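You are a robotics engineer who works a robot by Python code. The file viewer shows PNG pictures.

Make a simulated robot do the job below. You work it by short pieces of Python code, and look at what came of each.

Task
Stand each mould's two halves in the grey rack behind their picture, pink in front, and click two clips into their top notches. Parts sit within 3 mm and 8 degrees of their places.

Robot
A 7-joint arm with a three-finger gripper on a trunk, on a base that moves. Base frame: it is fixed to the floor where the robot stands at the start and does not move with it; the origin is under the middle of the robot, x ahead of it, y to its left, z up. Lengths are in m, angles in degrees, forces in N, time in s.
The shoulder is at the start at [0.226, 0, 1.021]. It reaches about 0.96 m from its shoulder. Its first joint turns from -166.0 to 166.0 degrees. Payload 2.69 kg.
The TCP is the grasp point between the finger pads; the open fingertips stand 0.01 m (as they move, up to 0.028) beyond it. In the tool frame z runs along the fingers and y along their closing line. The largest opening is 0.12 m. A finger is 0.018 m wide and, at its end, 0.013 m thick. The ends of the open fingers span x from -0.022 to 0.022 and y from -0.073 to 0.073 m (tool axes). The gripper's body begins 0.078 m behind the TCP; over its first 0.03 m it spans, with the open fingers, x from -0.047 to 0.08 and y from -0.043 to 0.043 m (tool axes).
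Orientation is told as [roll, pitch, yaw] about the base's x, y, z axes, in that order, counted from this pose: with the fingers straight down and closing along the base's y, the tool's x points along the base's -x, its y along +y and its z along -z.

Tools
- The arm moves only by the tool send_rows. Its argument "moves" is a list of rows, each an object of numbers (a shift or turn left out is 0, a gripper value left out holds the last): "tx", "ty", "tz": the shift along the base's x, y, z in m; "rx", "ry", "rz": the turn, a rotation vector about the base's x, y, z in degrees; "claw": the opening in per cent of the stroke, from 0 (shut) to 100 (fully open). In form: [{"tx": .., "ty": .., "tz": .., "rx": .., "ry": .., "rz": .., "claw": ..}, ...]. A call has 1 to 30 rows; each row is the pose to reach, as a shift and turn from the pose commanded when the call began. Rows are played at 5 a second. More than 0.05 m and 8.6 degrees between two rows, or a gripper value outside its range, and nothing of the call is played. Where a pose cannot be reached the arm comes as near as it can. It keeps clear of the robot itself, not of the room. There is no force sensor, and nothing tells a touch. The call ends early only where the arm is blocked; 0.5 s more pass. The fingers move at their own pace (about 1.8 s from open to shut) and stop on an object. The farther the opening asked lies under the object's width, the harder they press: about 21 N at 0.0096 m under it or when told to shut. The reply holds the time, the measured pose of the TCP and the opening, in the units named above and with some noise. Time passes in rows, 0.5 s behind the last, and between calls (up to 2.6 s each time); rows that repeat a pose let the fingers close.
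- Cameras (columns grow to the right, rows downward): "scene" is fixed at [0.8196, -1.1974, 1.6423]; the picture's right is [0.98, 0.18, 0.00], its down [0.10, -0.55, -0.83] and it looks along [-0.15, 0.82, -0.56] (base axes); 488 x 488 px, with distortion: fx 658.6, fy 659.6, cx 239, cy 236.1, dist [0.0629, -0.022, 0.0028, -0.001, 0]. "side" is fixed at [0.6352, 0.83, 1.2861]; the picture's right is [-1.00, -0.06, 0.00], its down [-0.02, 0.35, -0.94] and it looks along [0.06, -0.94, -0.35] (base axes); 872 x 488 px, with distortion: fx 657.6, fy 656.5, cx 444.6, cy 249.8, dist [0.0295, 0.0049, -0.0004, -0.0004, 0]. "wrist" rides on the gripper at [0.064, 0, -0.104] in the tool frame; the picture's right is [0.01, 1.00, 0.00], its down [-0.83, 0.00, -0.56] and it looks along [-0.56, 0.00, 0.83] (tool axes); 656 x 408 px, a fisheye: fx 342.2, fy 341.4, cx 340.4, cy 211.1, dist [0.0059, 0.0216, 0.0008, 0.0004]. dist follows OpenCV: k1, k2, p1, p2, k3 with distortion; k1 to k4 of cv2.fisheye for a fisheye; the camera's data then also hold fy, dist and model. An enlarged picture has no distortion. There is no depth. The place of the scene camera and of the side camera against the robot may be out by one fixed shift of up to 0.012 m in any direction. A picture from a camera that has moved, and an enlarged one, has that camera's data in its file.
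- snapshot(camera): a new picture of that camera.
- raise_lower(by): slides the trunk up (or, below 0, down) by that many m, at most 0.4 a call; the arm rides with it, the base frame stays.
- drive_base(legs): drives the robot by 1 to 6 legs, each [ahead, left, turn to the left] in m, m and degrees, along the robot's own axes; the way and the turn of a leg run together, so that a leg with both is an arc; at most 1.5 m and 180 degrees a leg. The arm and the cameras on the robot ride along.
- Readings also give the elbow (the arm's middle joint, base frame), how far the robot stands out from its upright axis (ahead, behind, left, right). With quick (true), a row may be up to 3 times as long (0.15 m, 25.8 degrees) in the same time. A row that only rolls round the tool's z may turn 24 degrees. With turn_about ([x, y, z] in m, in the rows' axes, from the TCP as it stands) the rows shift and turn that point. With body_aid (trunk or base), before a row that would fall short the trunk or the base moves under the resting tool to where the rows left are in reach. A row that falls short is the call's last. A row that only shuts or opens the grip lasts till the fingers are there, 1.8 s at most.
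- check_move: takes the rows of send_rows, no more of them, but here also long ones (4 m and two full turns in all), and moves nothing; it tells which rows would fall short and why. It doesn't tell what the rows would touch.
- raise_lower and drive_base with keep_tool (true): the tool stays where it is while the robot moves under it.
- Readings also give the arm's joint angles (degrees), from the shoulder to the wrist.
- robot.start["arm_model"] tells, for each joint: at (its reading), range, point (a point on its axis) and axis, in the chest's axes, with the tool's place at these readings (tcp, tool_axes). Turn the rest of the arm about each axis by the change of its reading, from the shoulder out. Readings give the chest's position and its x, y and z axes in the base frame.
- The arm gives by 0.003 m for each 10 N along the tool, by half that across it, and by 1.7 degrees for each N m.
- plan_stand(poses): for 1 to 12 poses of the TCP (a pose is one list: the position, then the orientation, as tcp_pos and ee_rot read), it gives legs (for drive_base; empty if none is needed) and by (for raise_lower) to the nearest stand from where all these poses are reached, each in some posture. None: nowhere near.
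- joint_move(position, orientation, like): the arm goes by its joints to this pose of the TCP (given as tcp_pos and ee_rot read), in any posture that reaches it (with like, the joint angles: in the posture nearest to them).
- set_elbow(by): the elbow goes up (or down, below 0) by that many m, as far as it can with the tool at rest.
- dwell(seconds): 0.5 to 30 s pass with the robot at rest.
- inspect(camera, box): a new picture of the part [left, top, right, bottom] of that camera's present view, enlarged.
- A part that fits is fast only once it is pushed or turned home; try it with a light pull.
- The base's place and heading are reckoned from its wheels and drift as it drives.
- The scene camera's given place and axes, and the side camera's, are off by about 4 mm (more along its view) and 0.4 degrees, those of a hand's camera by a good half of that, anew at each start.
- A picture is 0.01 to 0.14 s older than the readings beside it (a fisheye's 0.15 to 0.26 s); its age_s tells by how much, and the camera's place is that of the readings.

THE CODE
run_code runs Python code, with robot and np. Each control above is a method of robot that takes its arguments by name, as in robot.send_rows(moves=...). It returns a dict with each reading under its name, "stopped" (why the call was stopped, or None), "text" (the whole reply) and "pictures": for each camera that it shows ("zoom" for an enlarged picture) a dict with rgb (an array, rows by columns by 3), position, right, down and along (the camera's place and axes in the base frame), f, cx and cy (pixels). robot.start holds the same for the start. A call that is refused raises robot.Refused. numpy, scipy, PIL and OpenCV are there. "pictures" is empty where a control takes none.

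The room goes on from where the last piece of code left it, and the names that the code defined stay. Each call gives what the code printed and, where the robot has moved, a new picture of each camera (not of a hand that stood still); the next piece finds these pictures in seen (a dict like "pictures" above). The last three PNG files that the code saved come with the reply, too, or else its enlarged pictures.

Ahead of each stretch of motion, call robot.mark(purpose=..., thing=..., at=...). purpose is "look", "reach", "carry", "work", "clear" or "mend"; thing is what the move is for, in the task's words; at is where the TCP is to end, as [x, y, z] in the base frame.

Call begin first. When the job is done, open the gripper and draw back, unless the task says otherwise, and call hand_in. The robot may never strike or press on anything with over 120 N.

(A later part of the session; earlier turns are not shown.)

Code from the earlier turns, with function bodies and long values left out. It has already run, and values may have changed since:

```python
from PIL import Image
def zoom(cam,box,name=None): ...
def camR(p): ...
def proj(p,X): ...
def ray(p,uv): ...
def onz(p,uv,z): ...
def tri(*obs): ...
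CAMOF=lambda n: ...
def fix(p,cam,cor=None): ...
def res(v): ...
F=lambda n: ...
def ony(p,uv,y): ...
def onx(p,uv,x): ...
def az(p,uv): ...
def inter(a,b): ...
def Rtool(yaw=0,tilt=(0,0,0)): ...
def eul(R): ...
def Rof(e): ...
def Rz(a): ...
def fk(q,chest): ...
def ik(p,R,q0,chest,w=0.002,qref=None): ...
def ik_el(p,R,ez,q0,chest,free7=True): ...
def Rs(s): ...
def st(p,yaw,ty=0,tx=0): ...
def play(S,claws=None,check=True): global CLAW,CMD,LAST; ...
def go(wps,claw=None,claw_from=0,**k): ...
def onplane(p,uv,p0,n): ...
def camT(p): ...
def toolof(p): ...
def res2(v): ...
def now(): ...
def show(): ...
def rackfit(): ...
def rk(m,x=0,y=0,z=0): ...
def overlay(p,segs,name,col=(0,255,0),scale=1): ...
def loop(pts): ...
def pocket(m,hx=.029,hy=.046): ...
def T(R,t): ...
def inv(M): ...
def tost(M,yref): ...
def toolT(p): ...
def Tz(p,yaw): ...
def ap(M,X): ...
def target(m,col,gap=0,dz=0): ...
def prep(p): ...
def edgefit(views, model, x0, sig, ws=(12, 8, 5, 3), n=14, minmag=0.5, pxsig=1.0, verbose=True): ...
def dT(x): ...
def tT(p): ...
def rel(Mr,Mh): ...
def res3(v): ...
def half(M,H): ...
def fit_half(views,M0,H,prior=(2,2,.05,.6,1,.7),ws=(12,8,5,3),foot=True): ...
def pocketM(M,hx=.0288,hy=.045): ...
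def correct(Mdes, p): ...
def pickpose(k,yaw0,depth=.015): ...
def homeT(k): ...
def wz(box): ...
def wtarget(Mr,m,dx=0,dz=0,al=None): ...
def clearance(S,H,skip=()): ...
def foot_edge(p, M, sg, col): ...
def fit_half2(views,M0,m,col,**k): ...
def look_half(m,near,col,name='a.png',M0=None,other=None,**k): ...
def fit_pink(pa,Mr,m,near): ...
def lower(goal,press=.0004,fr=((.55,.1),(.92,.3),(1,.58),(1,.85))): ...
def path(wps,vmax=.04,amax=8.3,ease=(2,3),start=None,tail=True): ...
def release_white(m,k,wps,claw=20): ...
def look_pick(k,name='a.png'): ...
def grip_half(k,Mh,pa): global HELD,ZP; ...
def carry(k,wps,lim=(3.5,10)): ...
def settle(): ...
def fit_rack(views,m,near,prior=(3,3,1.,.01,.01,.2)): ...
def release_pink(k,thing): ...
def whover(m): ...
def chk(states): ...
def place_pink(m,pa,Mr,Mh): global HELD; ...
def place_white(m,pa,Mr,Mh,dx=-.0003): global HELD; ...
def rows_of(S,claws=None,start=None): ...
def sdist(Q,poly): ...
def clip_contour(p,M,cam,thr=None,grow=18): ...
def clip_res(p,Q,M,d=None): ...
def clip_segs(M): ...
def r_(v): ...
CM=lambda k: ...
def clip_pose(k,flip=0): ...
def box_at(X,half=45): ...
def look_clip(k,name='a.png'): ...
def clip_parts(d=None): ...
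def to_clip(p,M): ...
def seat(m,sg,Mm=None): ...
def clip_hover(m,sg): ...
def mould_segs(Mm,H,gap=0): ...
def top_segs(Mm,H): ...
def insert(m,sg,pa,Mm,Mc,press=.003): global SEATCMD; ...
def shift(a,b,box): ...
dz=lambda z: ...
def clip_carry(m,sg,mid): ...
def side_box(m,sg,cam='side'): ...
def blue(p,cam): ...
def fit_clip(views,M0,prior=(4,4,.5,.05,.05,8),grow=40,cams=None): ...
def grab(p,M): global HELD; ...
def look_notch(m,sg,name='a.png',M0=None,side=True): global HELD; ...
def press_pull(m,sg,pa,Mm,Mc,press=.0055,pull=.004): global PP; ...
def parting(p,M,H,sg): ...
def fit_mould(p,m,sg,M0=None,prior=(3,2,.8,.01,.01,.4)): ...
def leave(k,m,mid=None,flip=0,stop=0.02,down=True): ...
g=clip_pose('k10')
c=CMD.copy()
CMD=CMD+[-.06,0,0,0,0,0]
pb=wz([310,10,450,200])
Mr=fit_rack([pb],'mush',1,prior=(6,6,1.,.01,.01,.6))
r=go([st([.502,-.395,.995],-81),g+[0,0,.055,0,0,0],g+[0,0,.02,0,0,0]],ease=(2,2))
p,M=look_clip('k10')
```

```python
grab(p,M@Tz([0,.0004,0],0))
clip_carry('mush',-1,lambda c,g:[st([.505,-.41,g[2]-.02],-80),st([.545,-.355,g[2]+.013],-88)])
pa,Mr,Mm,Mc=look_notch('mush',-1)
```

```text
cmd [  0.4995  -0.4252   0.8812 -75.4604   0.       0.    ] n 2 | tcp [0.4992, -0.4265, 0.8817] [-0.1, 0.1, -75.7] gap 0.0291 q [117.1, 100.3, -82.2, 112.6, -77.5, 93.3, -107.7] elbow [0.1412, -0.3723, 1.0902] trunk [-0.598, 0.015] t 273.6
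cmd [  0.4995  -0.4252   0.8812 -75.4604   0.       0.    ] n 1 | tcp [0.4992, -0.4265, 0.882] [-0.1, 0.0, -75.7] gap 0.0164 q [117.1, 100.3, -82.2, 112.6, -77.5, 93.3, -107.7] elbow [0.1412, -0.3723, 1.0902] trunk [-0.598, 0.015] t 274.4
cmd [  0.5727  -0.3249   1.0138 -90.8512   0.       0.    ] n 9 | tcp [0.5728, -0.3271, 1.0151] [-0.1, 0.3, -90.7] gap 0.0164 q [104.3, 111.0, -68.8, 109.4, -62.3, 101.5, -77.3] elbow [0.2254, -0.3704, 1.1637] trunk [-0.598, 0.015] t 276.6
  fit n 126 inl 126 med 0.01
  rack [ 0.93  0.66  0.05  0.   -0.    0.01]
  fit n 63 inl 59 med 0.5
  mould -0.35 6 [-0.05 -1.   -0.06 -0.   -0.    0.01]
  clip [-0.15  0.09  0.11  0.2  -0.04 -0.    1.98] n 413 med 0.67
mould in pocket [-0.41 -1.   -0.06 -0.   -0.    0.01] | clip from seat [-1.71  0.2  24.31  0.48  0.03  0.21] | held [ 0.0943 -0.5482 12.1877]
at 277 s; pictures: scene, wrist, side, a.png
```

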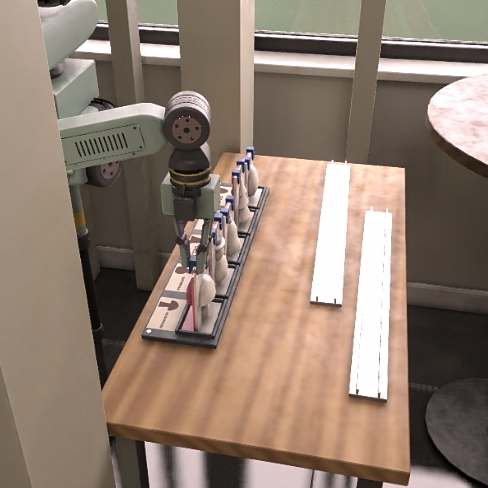

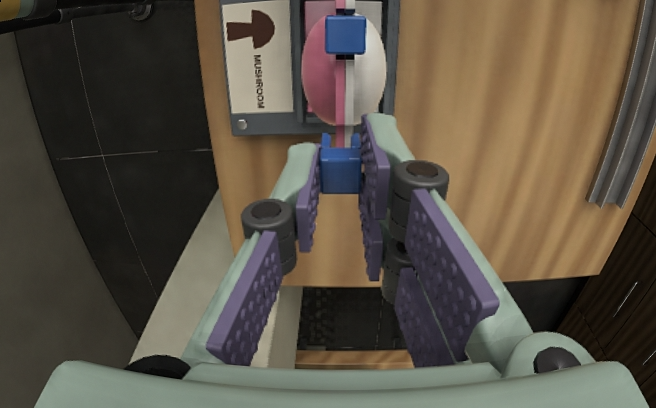

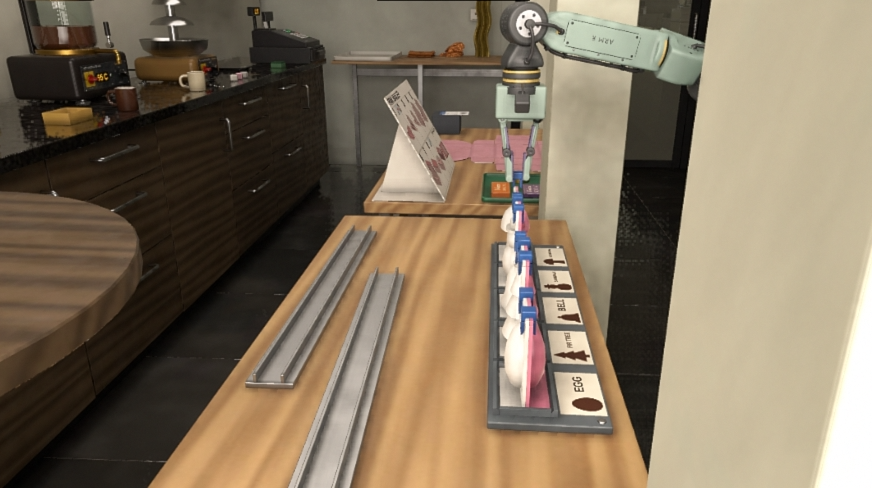

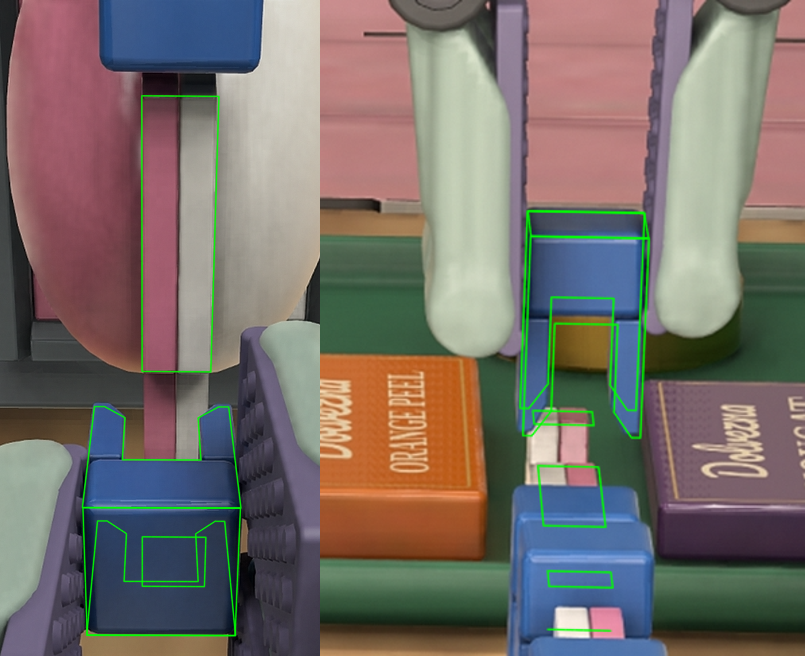

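```python
press_pull('mush',-1,pa,Mm,Mc,press=.007,pull=.003)
```

```text
d [ 0.0017 -0.0002 -0.0241 -0.21    0.      0.    ]
cmd [  0.5744  -0.3251   0.9826 -91.0612   0.       0.    ] n 9 | tcp [0.5743, -0.3268, 0.9899] [0.1, 0.1, -91.3] gap 0.0164 q [104.3, 109.2, -71.1, 111.6, -64.7, 99.3, -76.1] elbow [0.2233, -0.3737, 1.1502] trunk [-0.598, 0.015] t 279.0
cmd [  0.5744  -0.3251   0.9926 -91.0612   0.       0.    ] n 4 | tcp [0.5736, -0.3275, 0.9927] [-0.1, 0.3, -91.1] gap 0.0164 q [104.2, 109.5, -70.8, 111.3, -64.3, 99.7, -76.2] elbow [0.2243, -0.3737, 1.1509] trunk [-0.598, 0.015] t 279.9
at 280 s; pictures: scene, wrist, side, b.png
```

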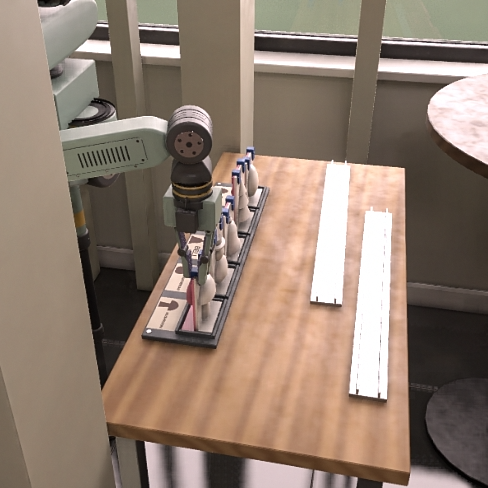

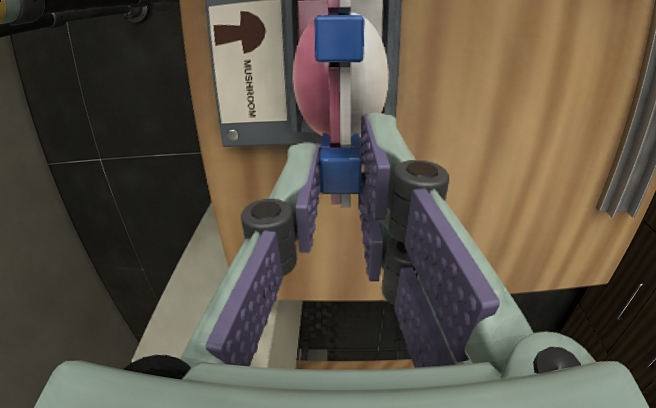

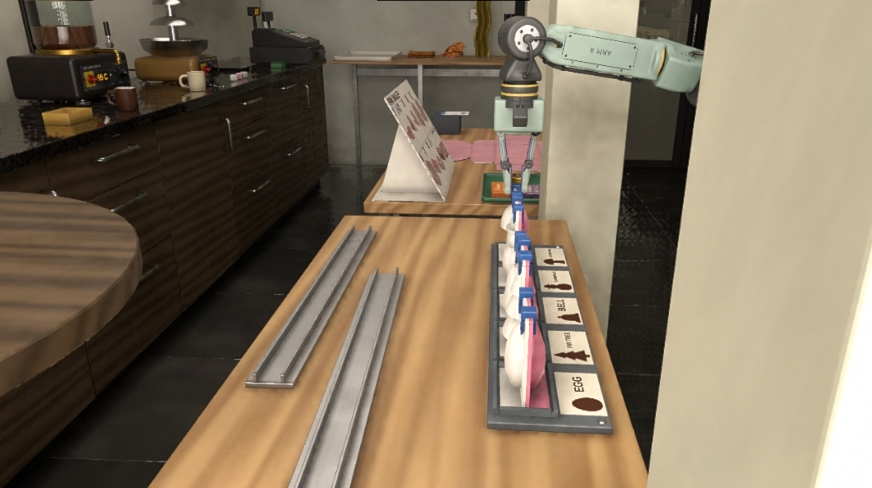

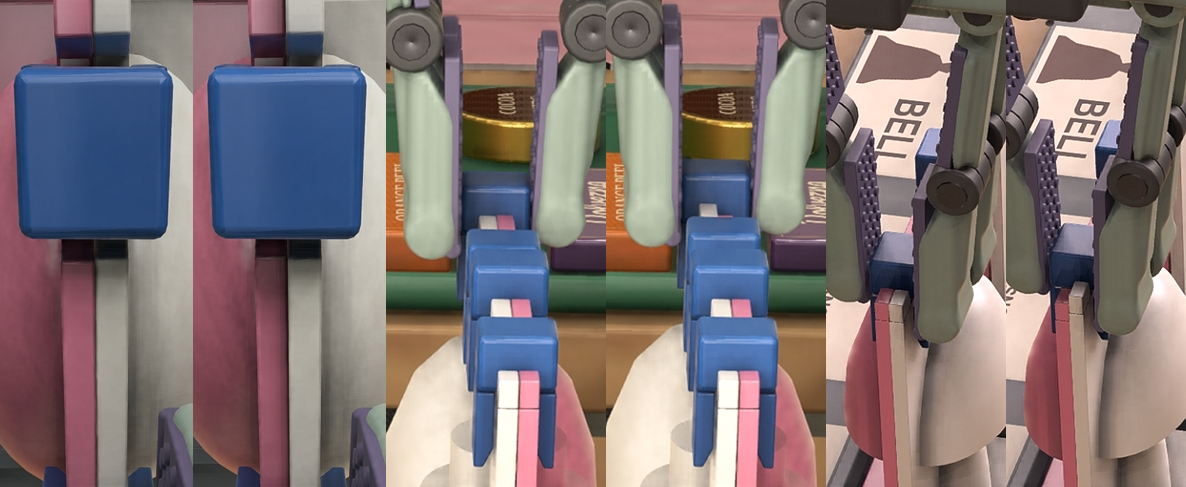

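```python
leave(None,'mush')
c=CMD.copy()
goal=c+[-.03,0.02,.12,0,0,0]
robot.mark(purpose='clear',thing='clip',at=[float(x) for x in goal[:3]])
S=path([c+[0,0,.035,0,0,0],goal],ease=(1,2))
print(np.round(S,4))
cl=[100 if s[2]>c[2]+.03 else None for s in S]
r=play(S,cl)
settle()
```

```text
cmd [  0.5744  -0.3251   0.9866 -91.0612   0.       0.    ] n 3 | tcp [0.5747, -0.3274, 0.989] [0.0, 0.3, -91.2] gap 0.0164 q [104.2, 109.2, -71.0, 111.5, -64.7, 99.5, -76.1] elbow [0.2253, -0.3746, 1.1485] trunk [-0.598, 0.015] t 281.2
cmd [  0.5744  -0.3251   0.9866 -91.0612   0.       0.    ] n 1 | tcp [0.5742, -0.3256, 0.9876] [0.0, 0.3, -91.2] gap 0.029 q [104.3, 109.1, -71.2, 111.7, -64.8, 99.3, -76.1] elbow [0.2229, -0.3745, 1.1493] trunk [-0.598, 0.015] t 282.1
[[  0.5744  -0.3251   1.0032 -91.0612   0.       0.    ]
 [  0.573   -0.3242   1.0363 -91.0612   0.       0.    ]
 [  0.5633  -0.3177   1.0674 -91.0612   0.       0.    ]
 [  0.5498  -0.3087   1.0963 -91.0612   0.       0.    ]
 [  0.5448  -0.3054   1.1059 -91.0612   0.       0.    ]
 [  0.5444  -0.3051   1.1066 -91.0612   0.       0.    ]]
cmd [  0.5444  -0.3051   1.1066 -91.0612   0.       0.    ] n 6 | tcp [0.5454, -0.305, 1.1064] [-0.2, 0.0, -91.1] gap 0.1201 q [102.8, 112.1, -55.5, 104.2, -57.1, 114.9, -73.0] elbow [0.2305, -0.3643, 1.1735] trunk [-0.598, 0.015] t 283.6
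at 284 s; pictures: scene, wrist, side
```

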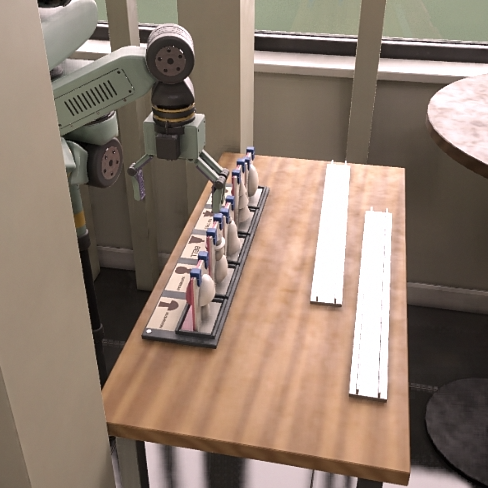

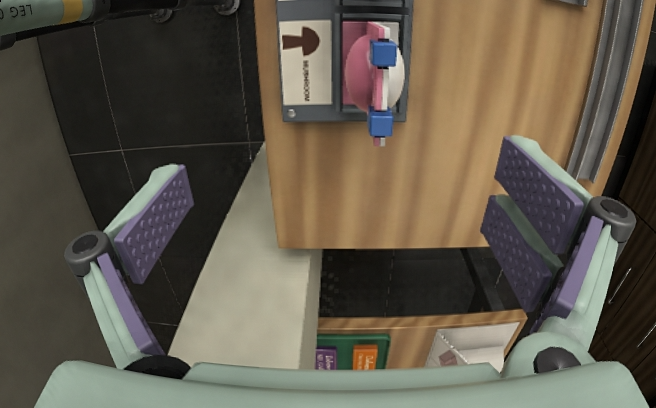

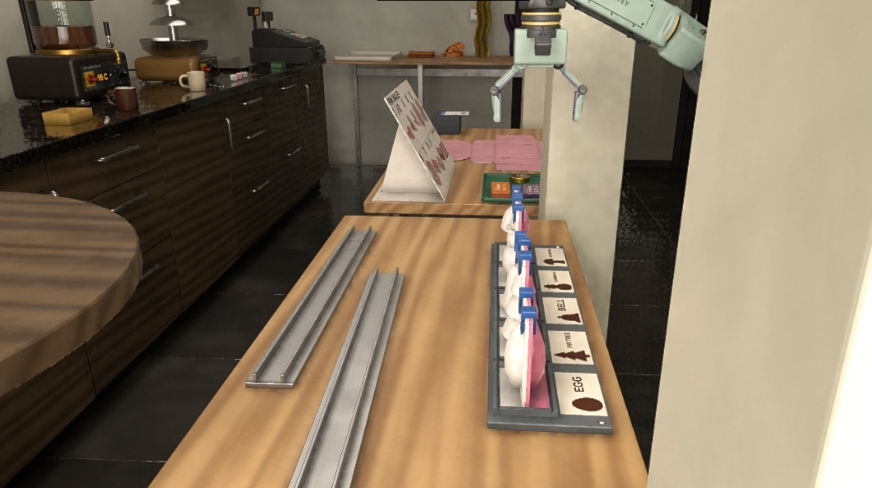

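```python
a=zoom('scene',[160,240,260,345]);b=zoom('scene',[185,185,265,275]);c_=zoom('scene',[205,135,285,225])
Image.fromarray(np.hstack([a['rgb'],b['rgb'],c_['rgb']])).save('a.png')
d=zoom('side',[470,175,570,275]);e=zoom('side',[470,230,590,350]);f=zoom('side',[465,295,620,440])
def crop(q):
    w=q['rgb'].shape[1];h=q['rgb'].shape[0];return q['rgb'][:,(w-h)//2:(w+h)//2]
Image.fromarray(np.hstack([crop(d),crop(e),crop(f)])).save('b.png')
g=wz([320,5,440,160]);Image.fromarray(g['rgb']).save('c.png')
```

```text
at 284 s; pictures: a.png, b.png, c.png
```

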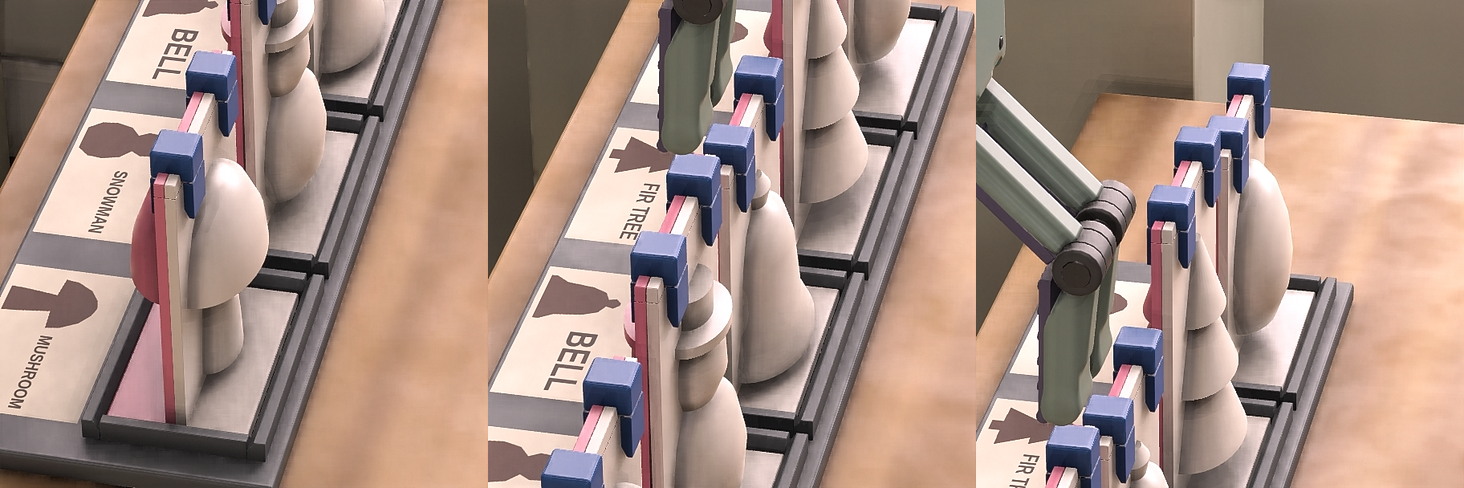

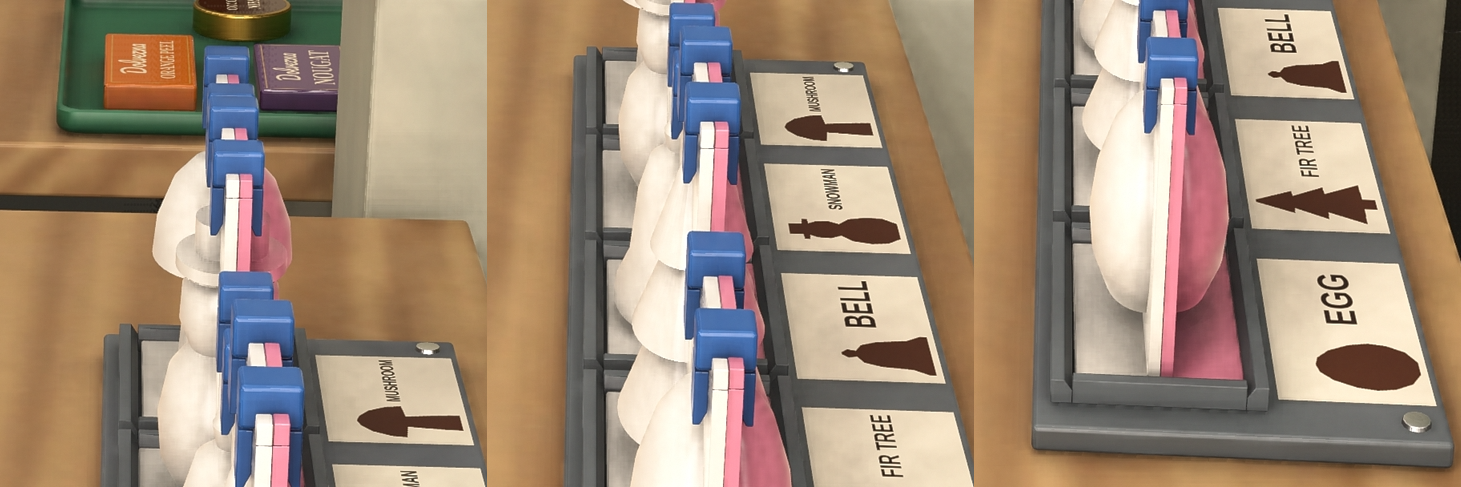

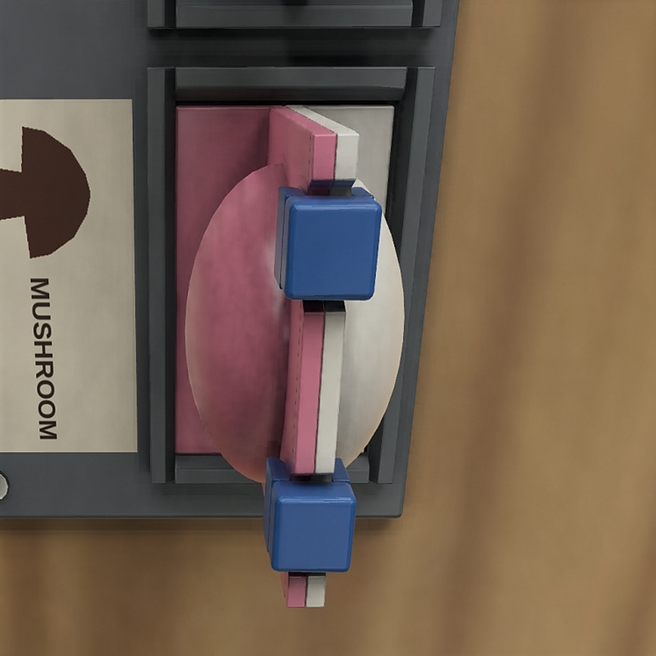

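Request:
hand_in()

```text
Handed in.
```

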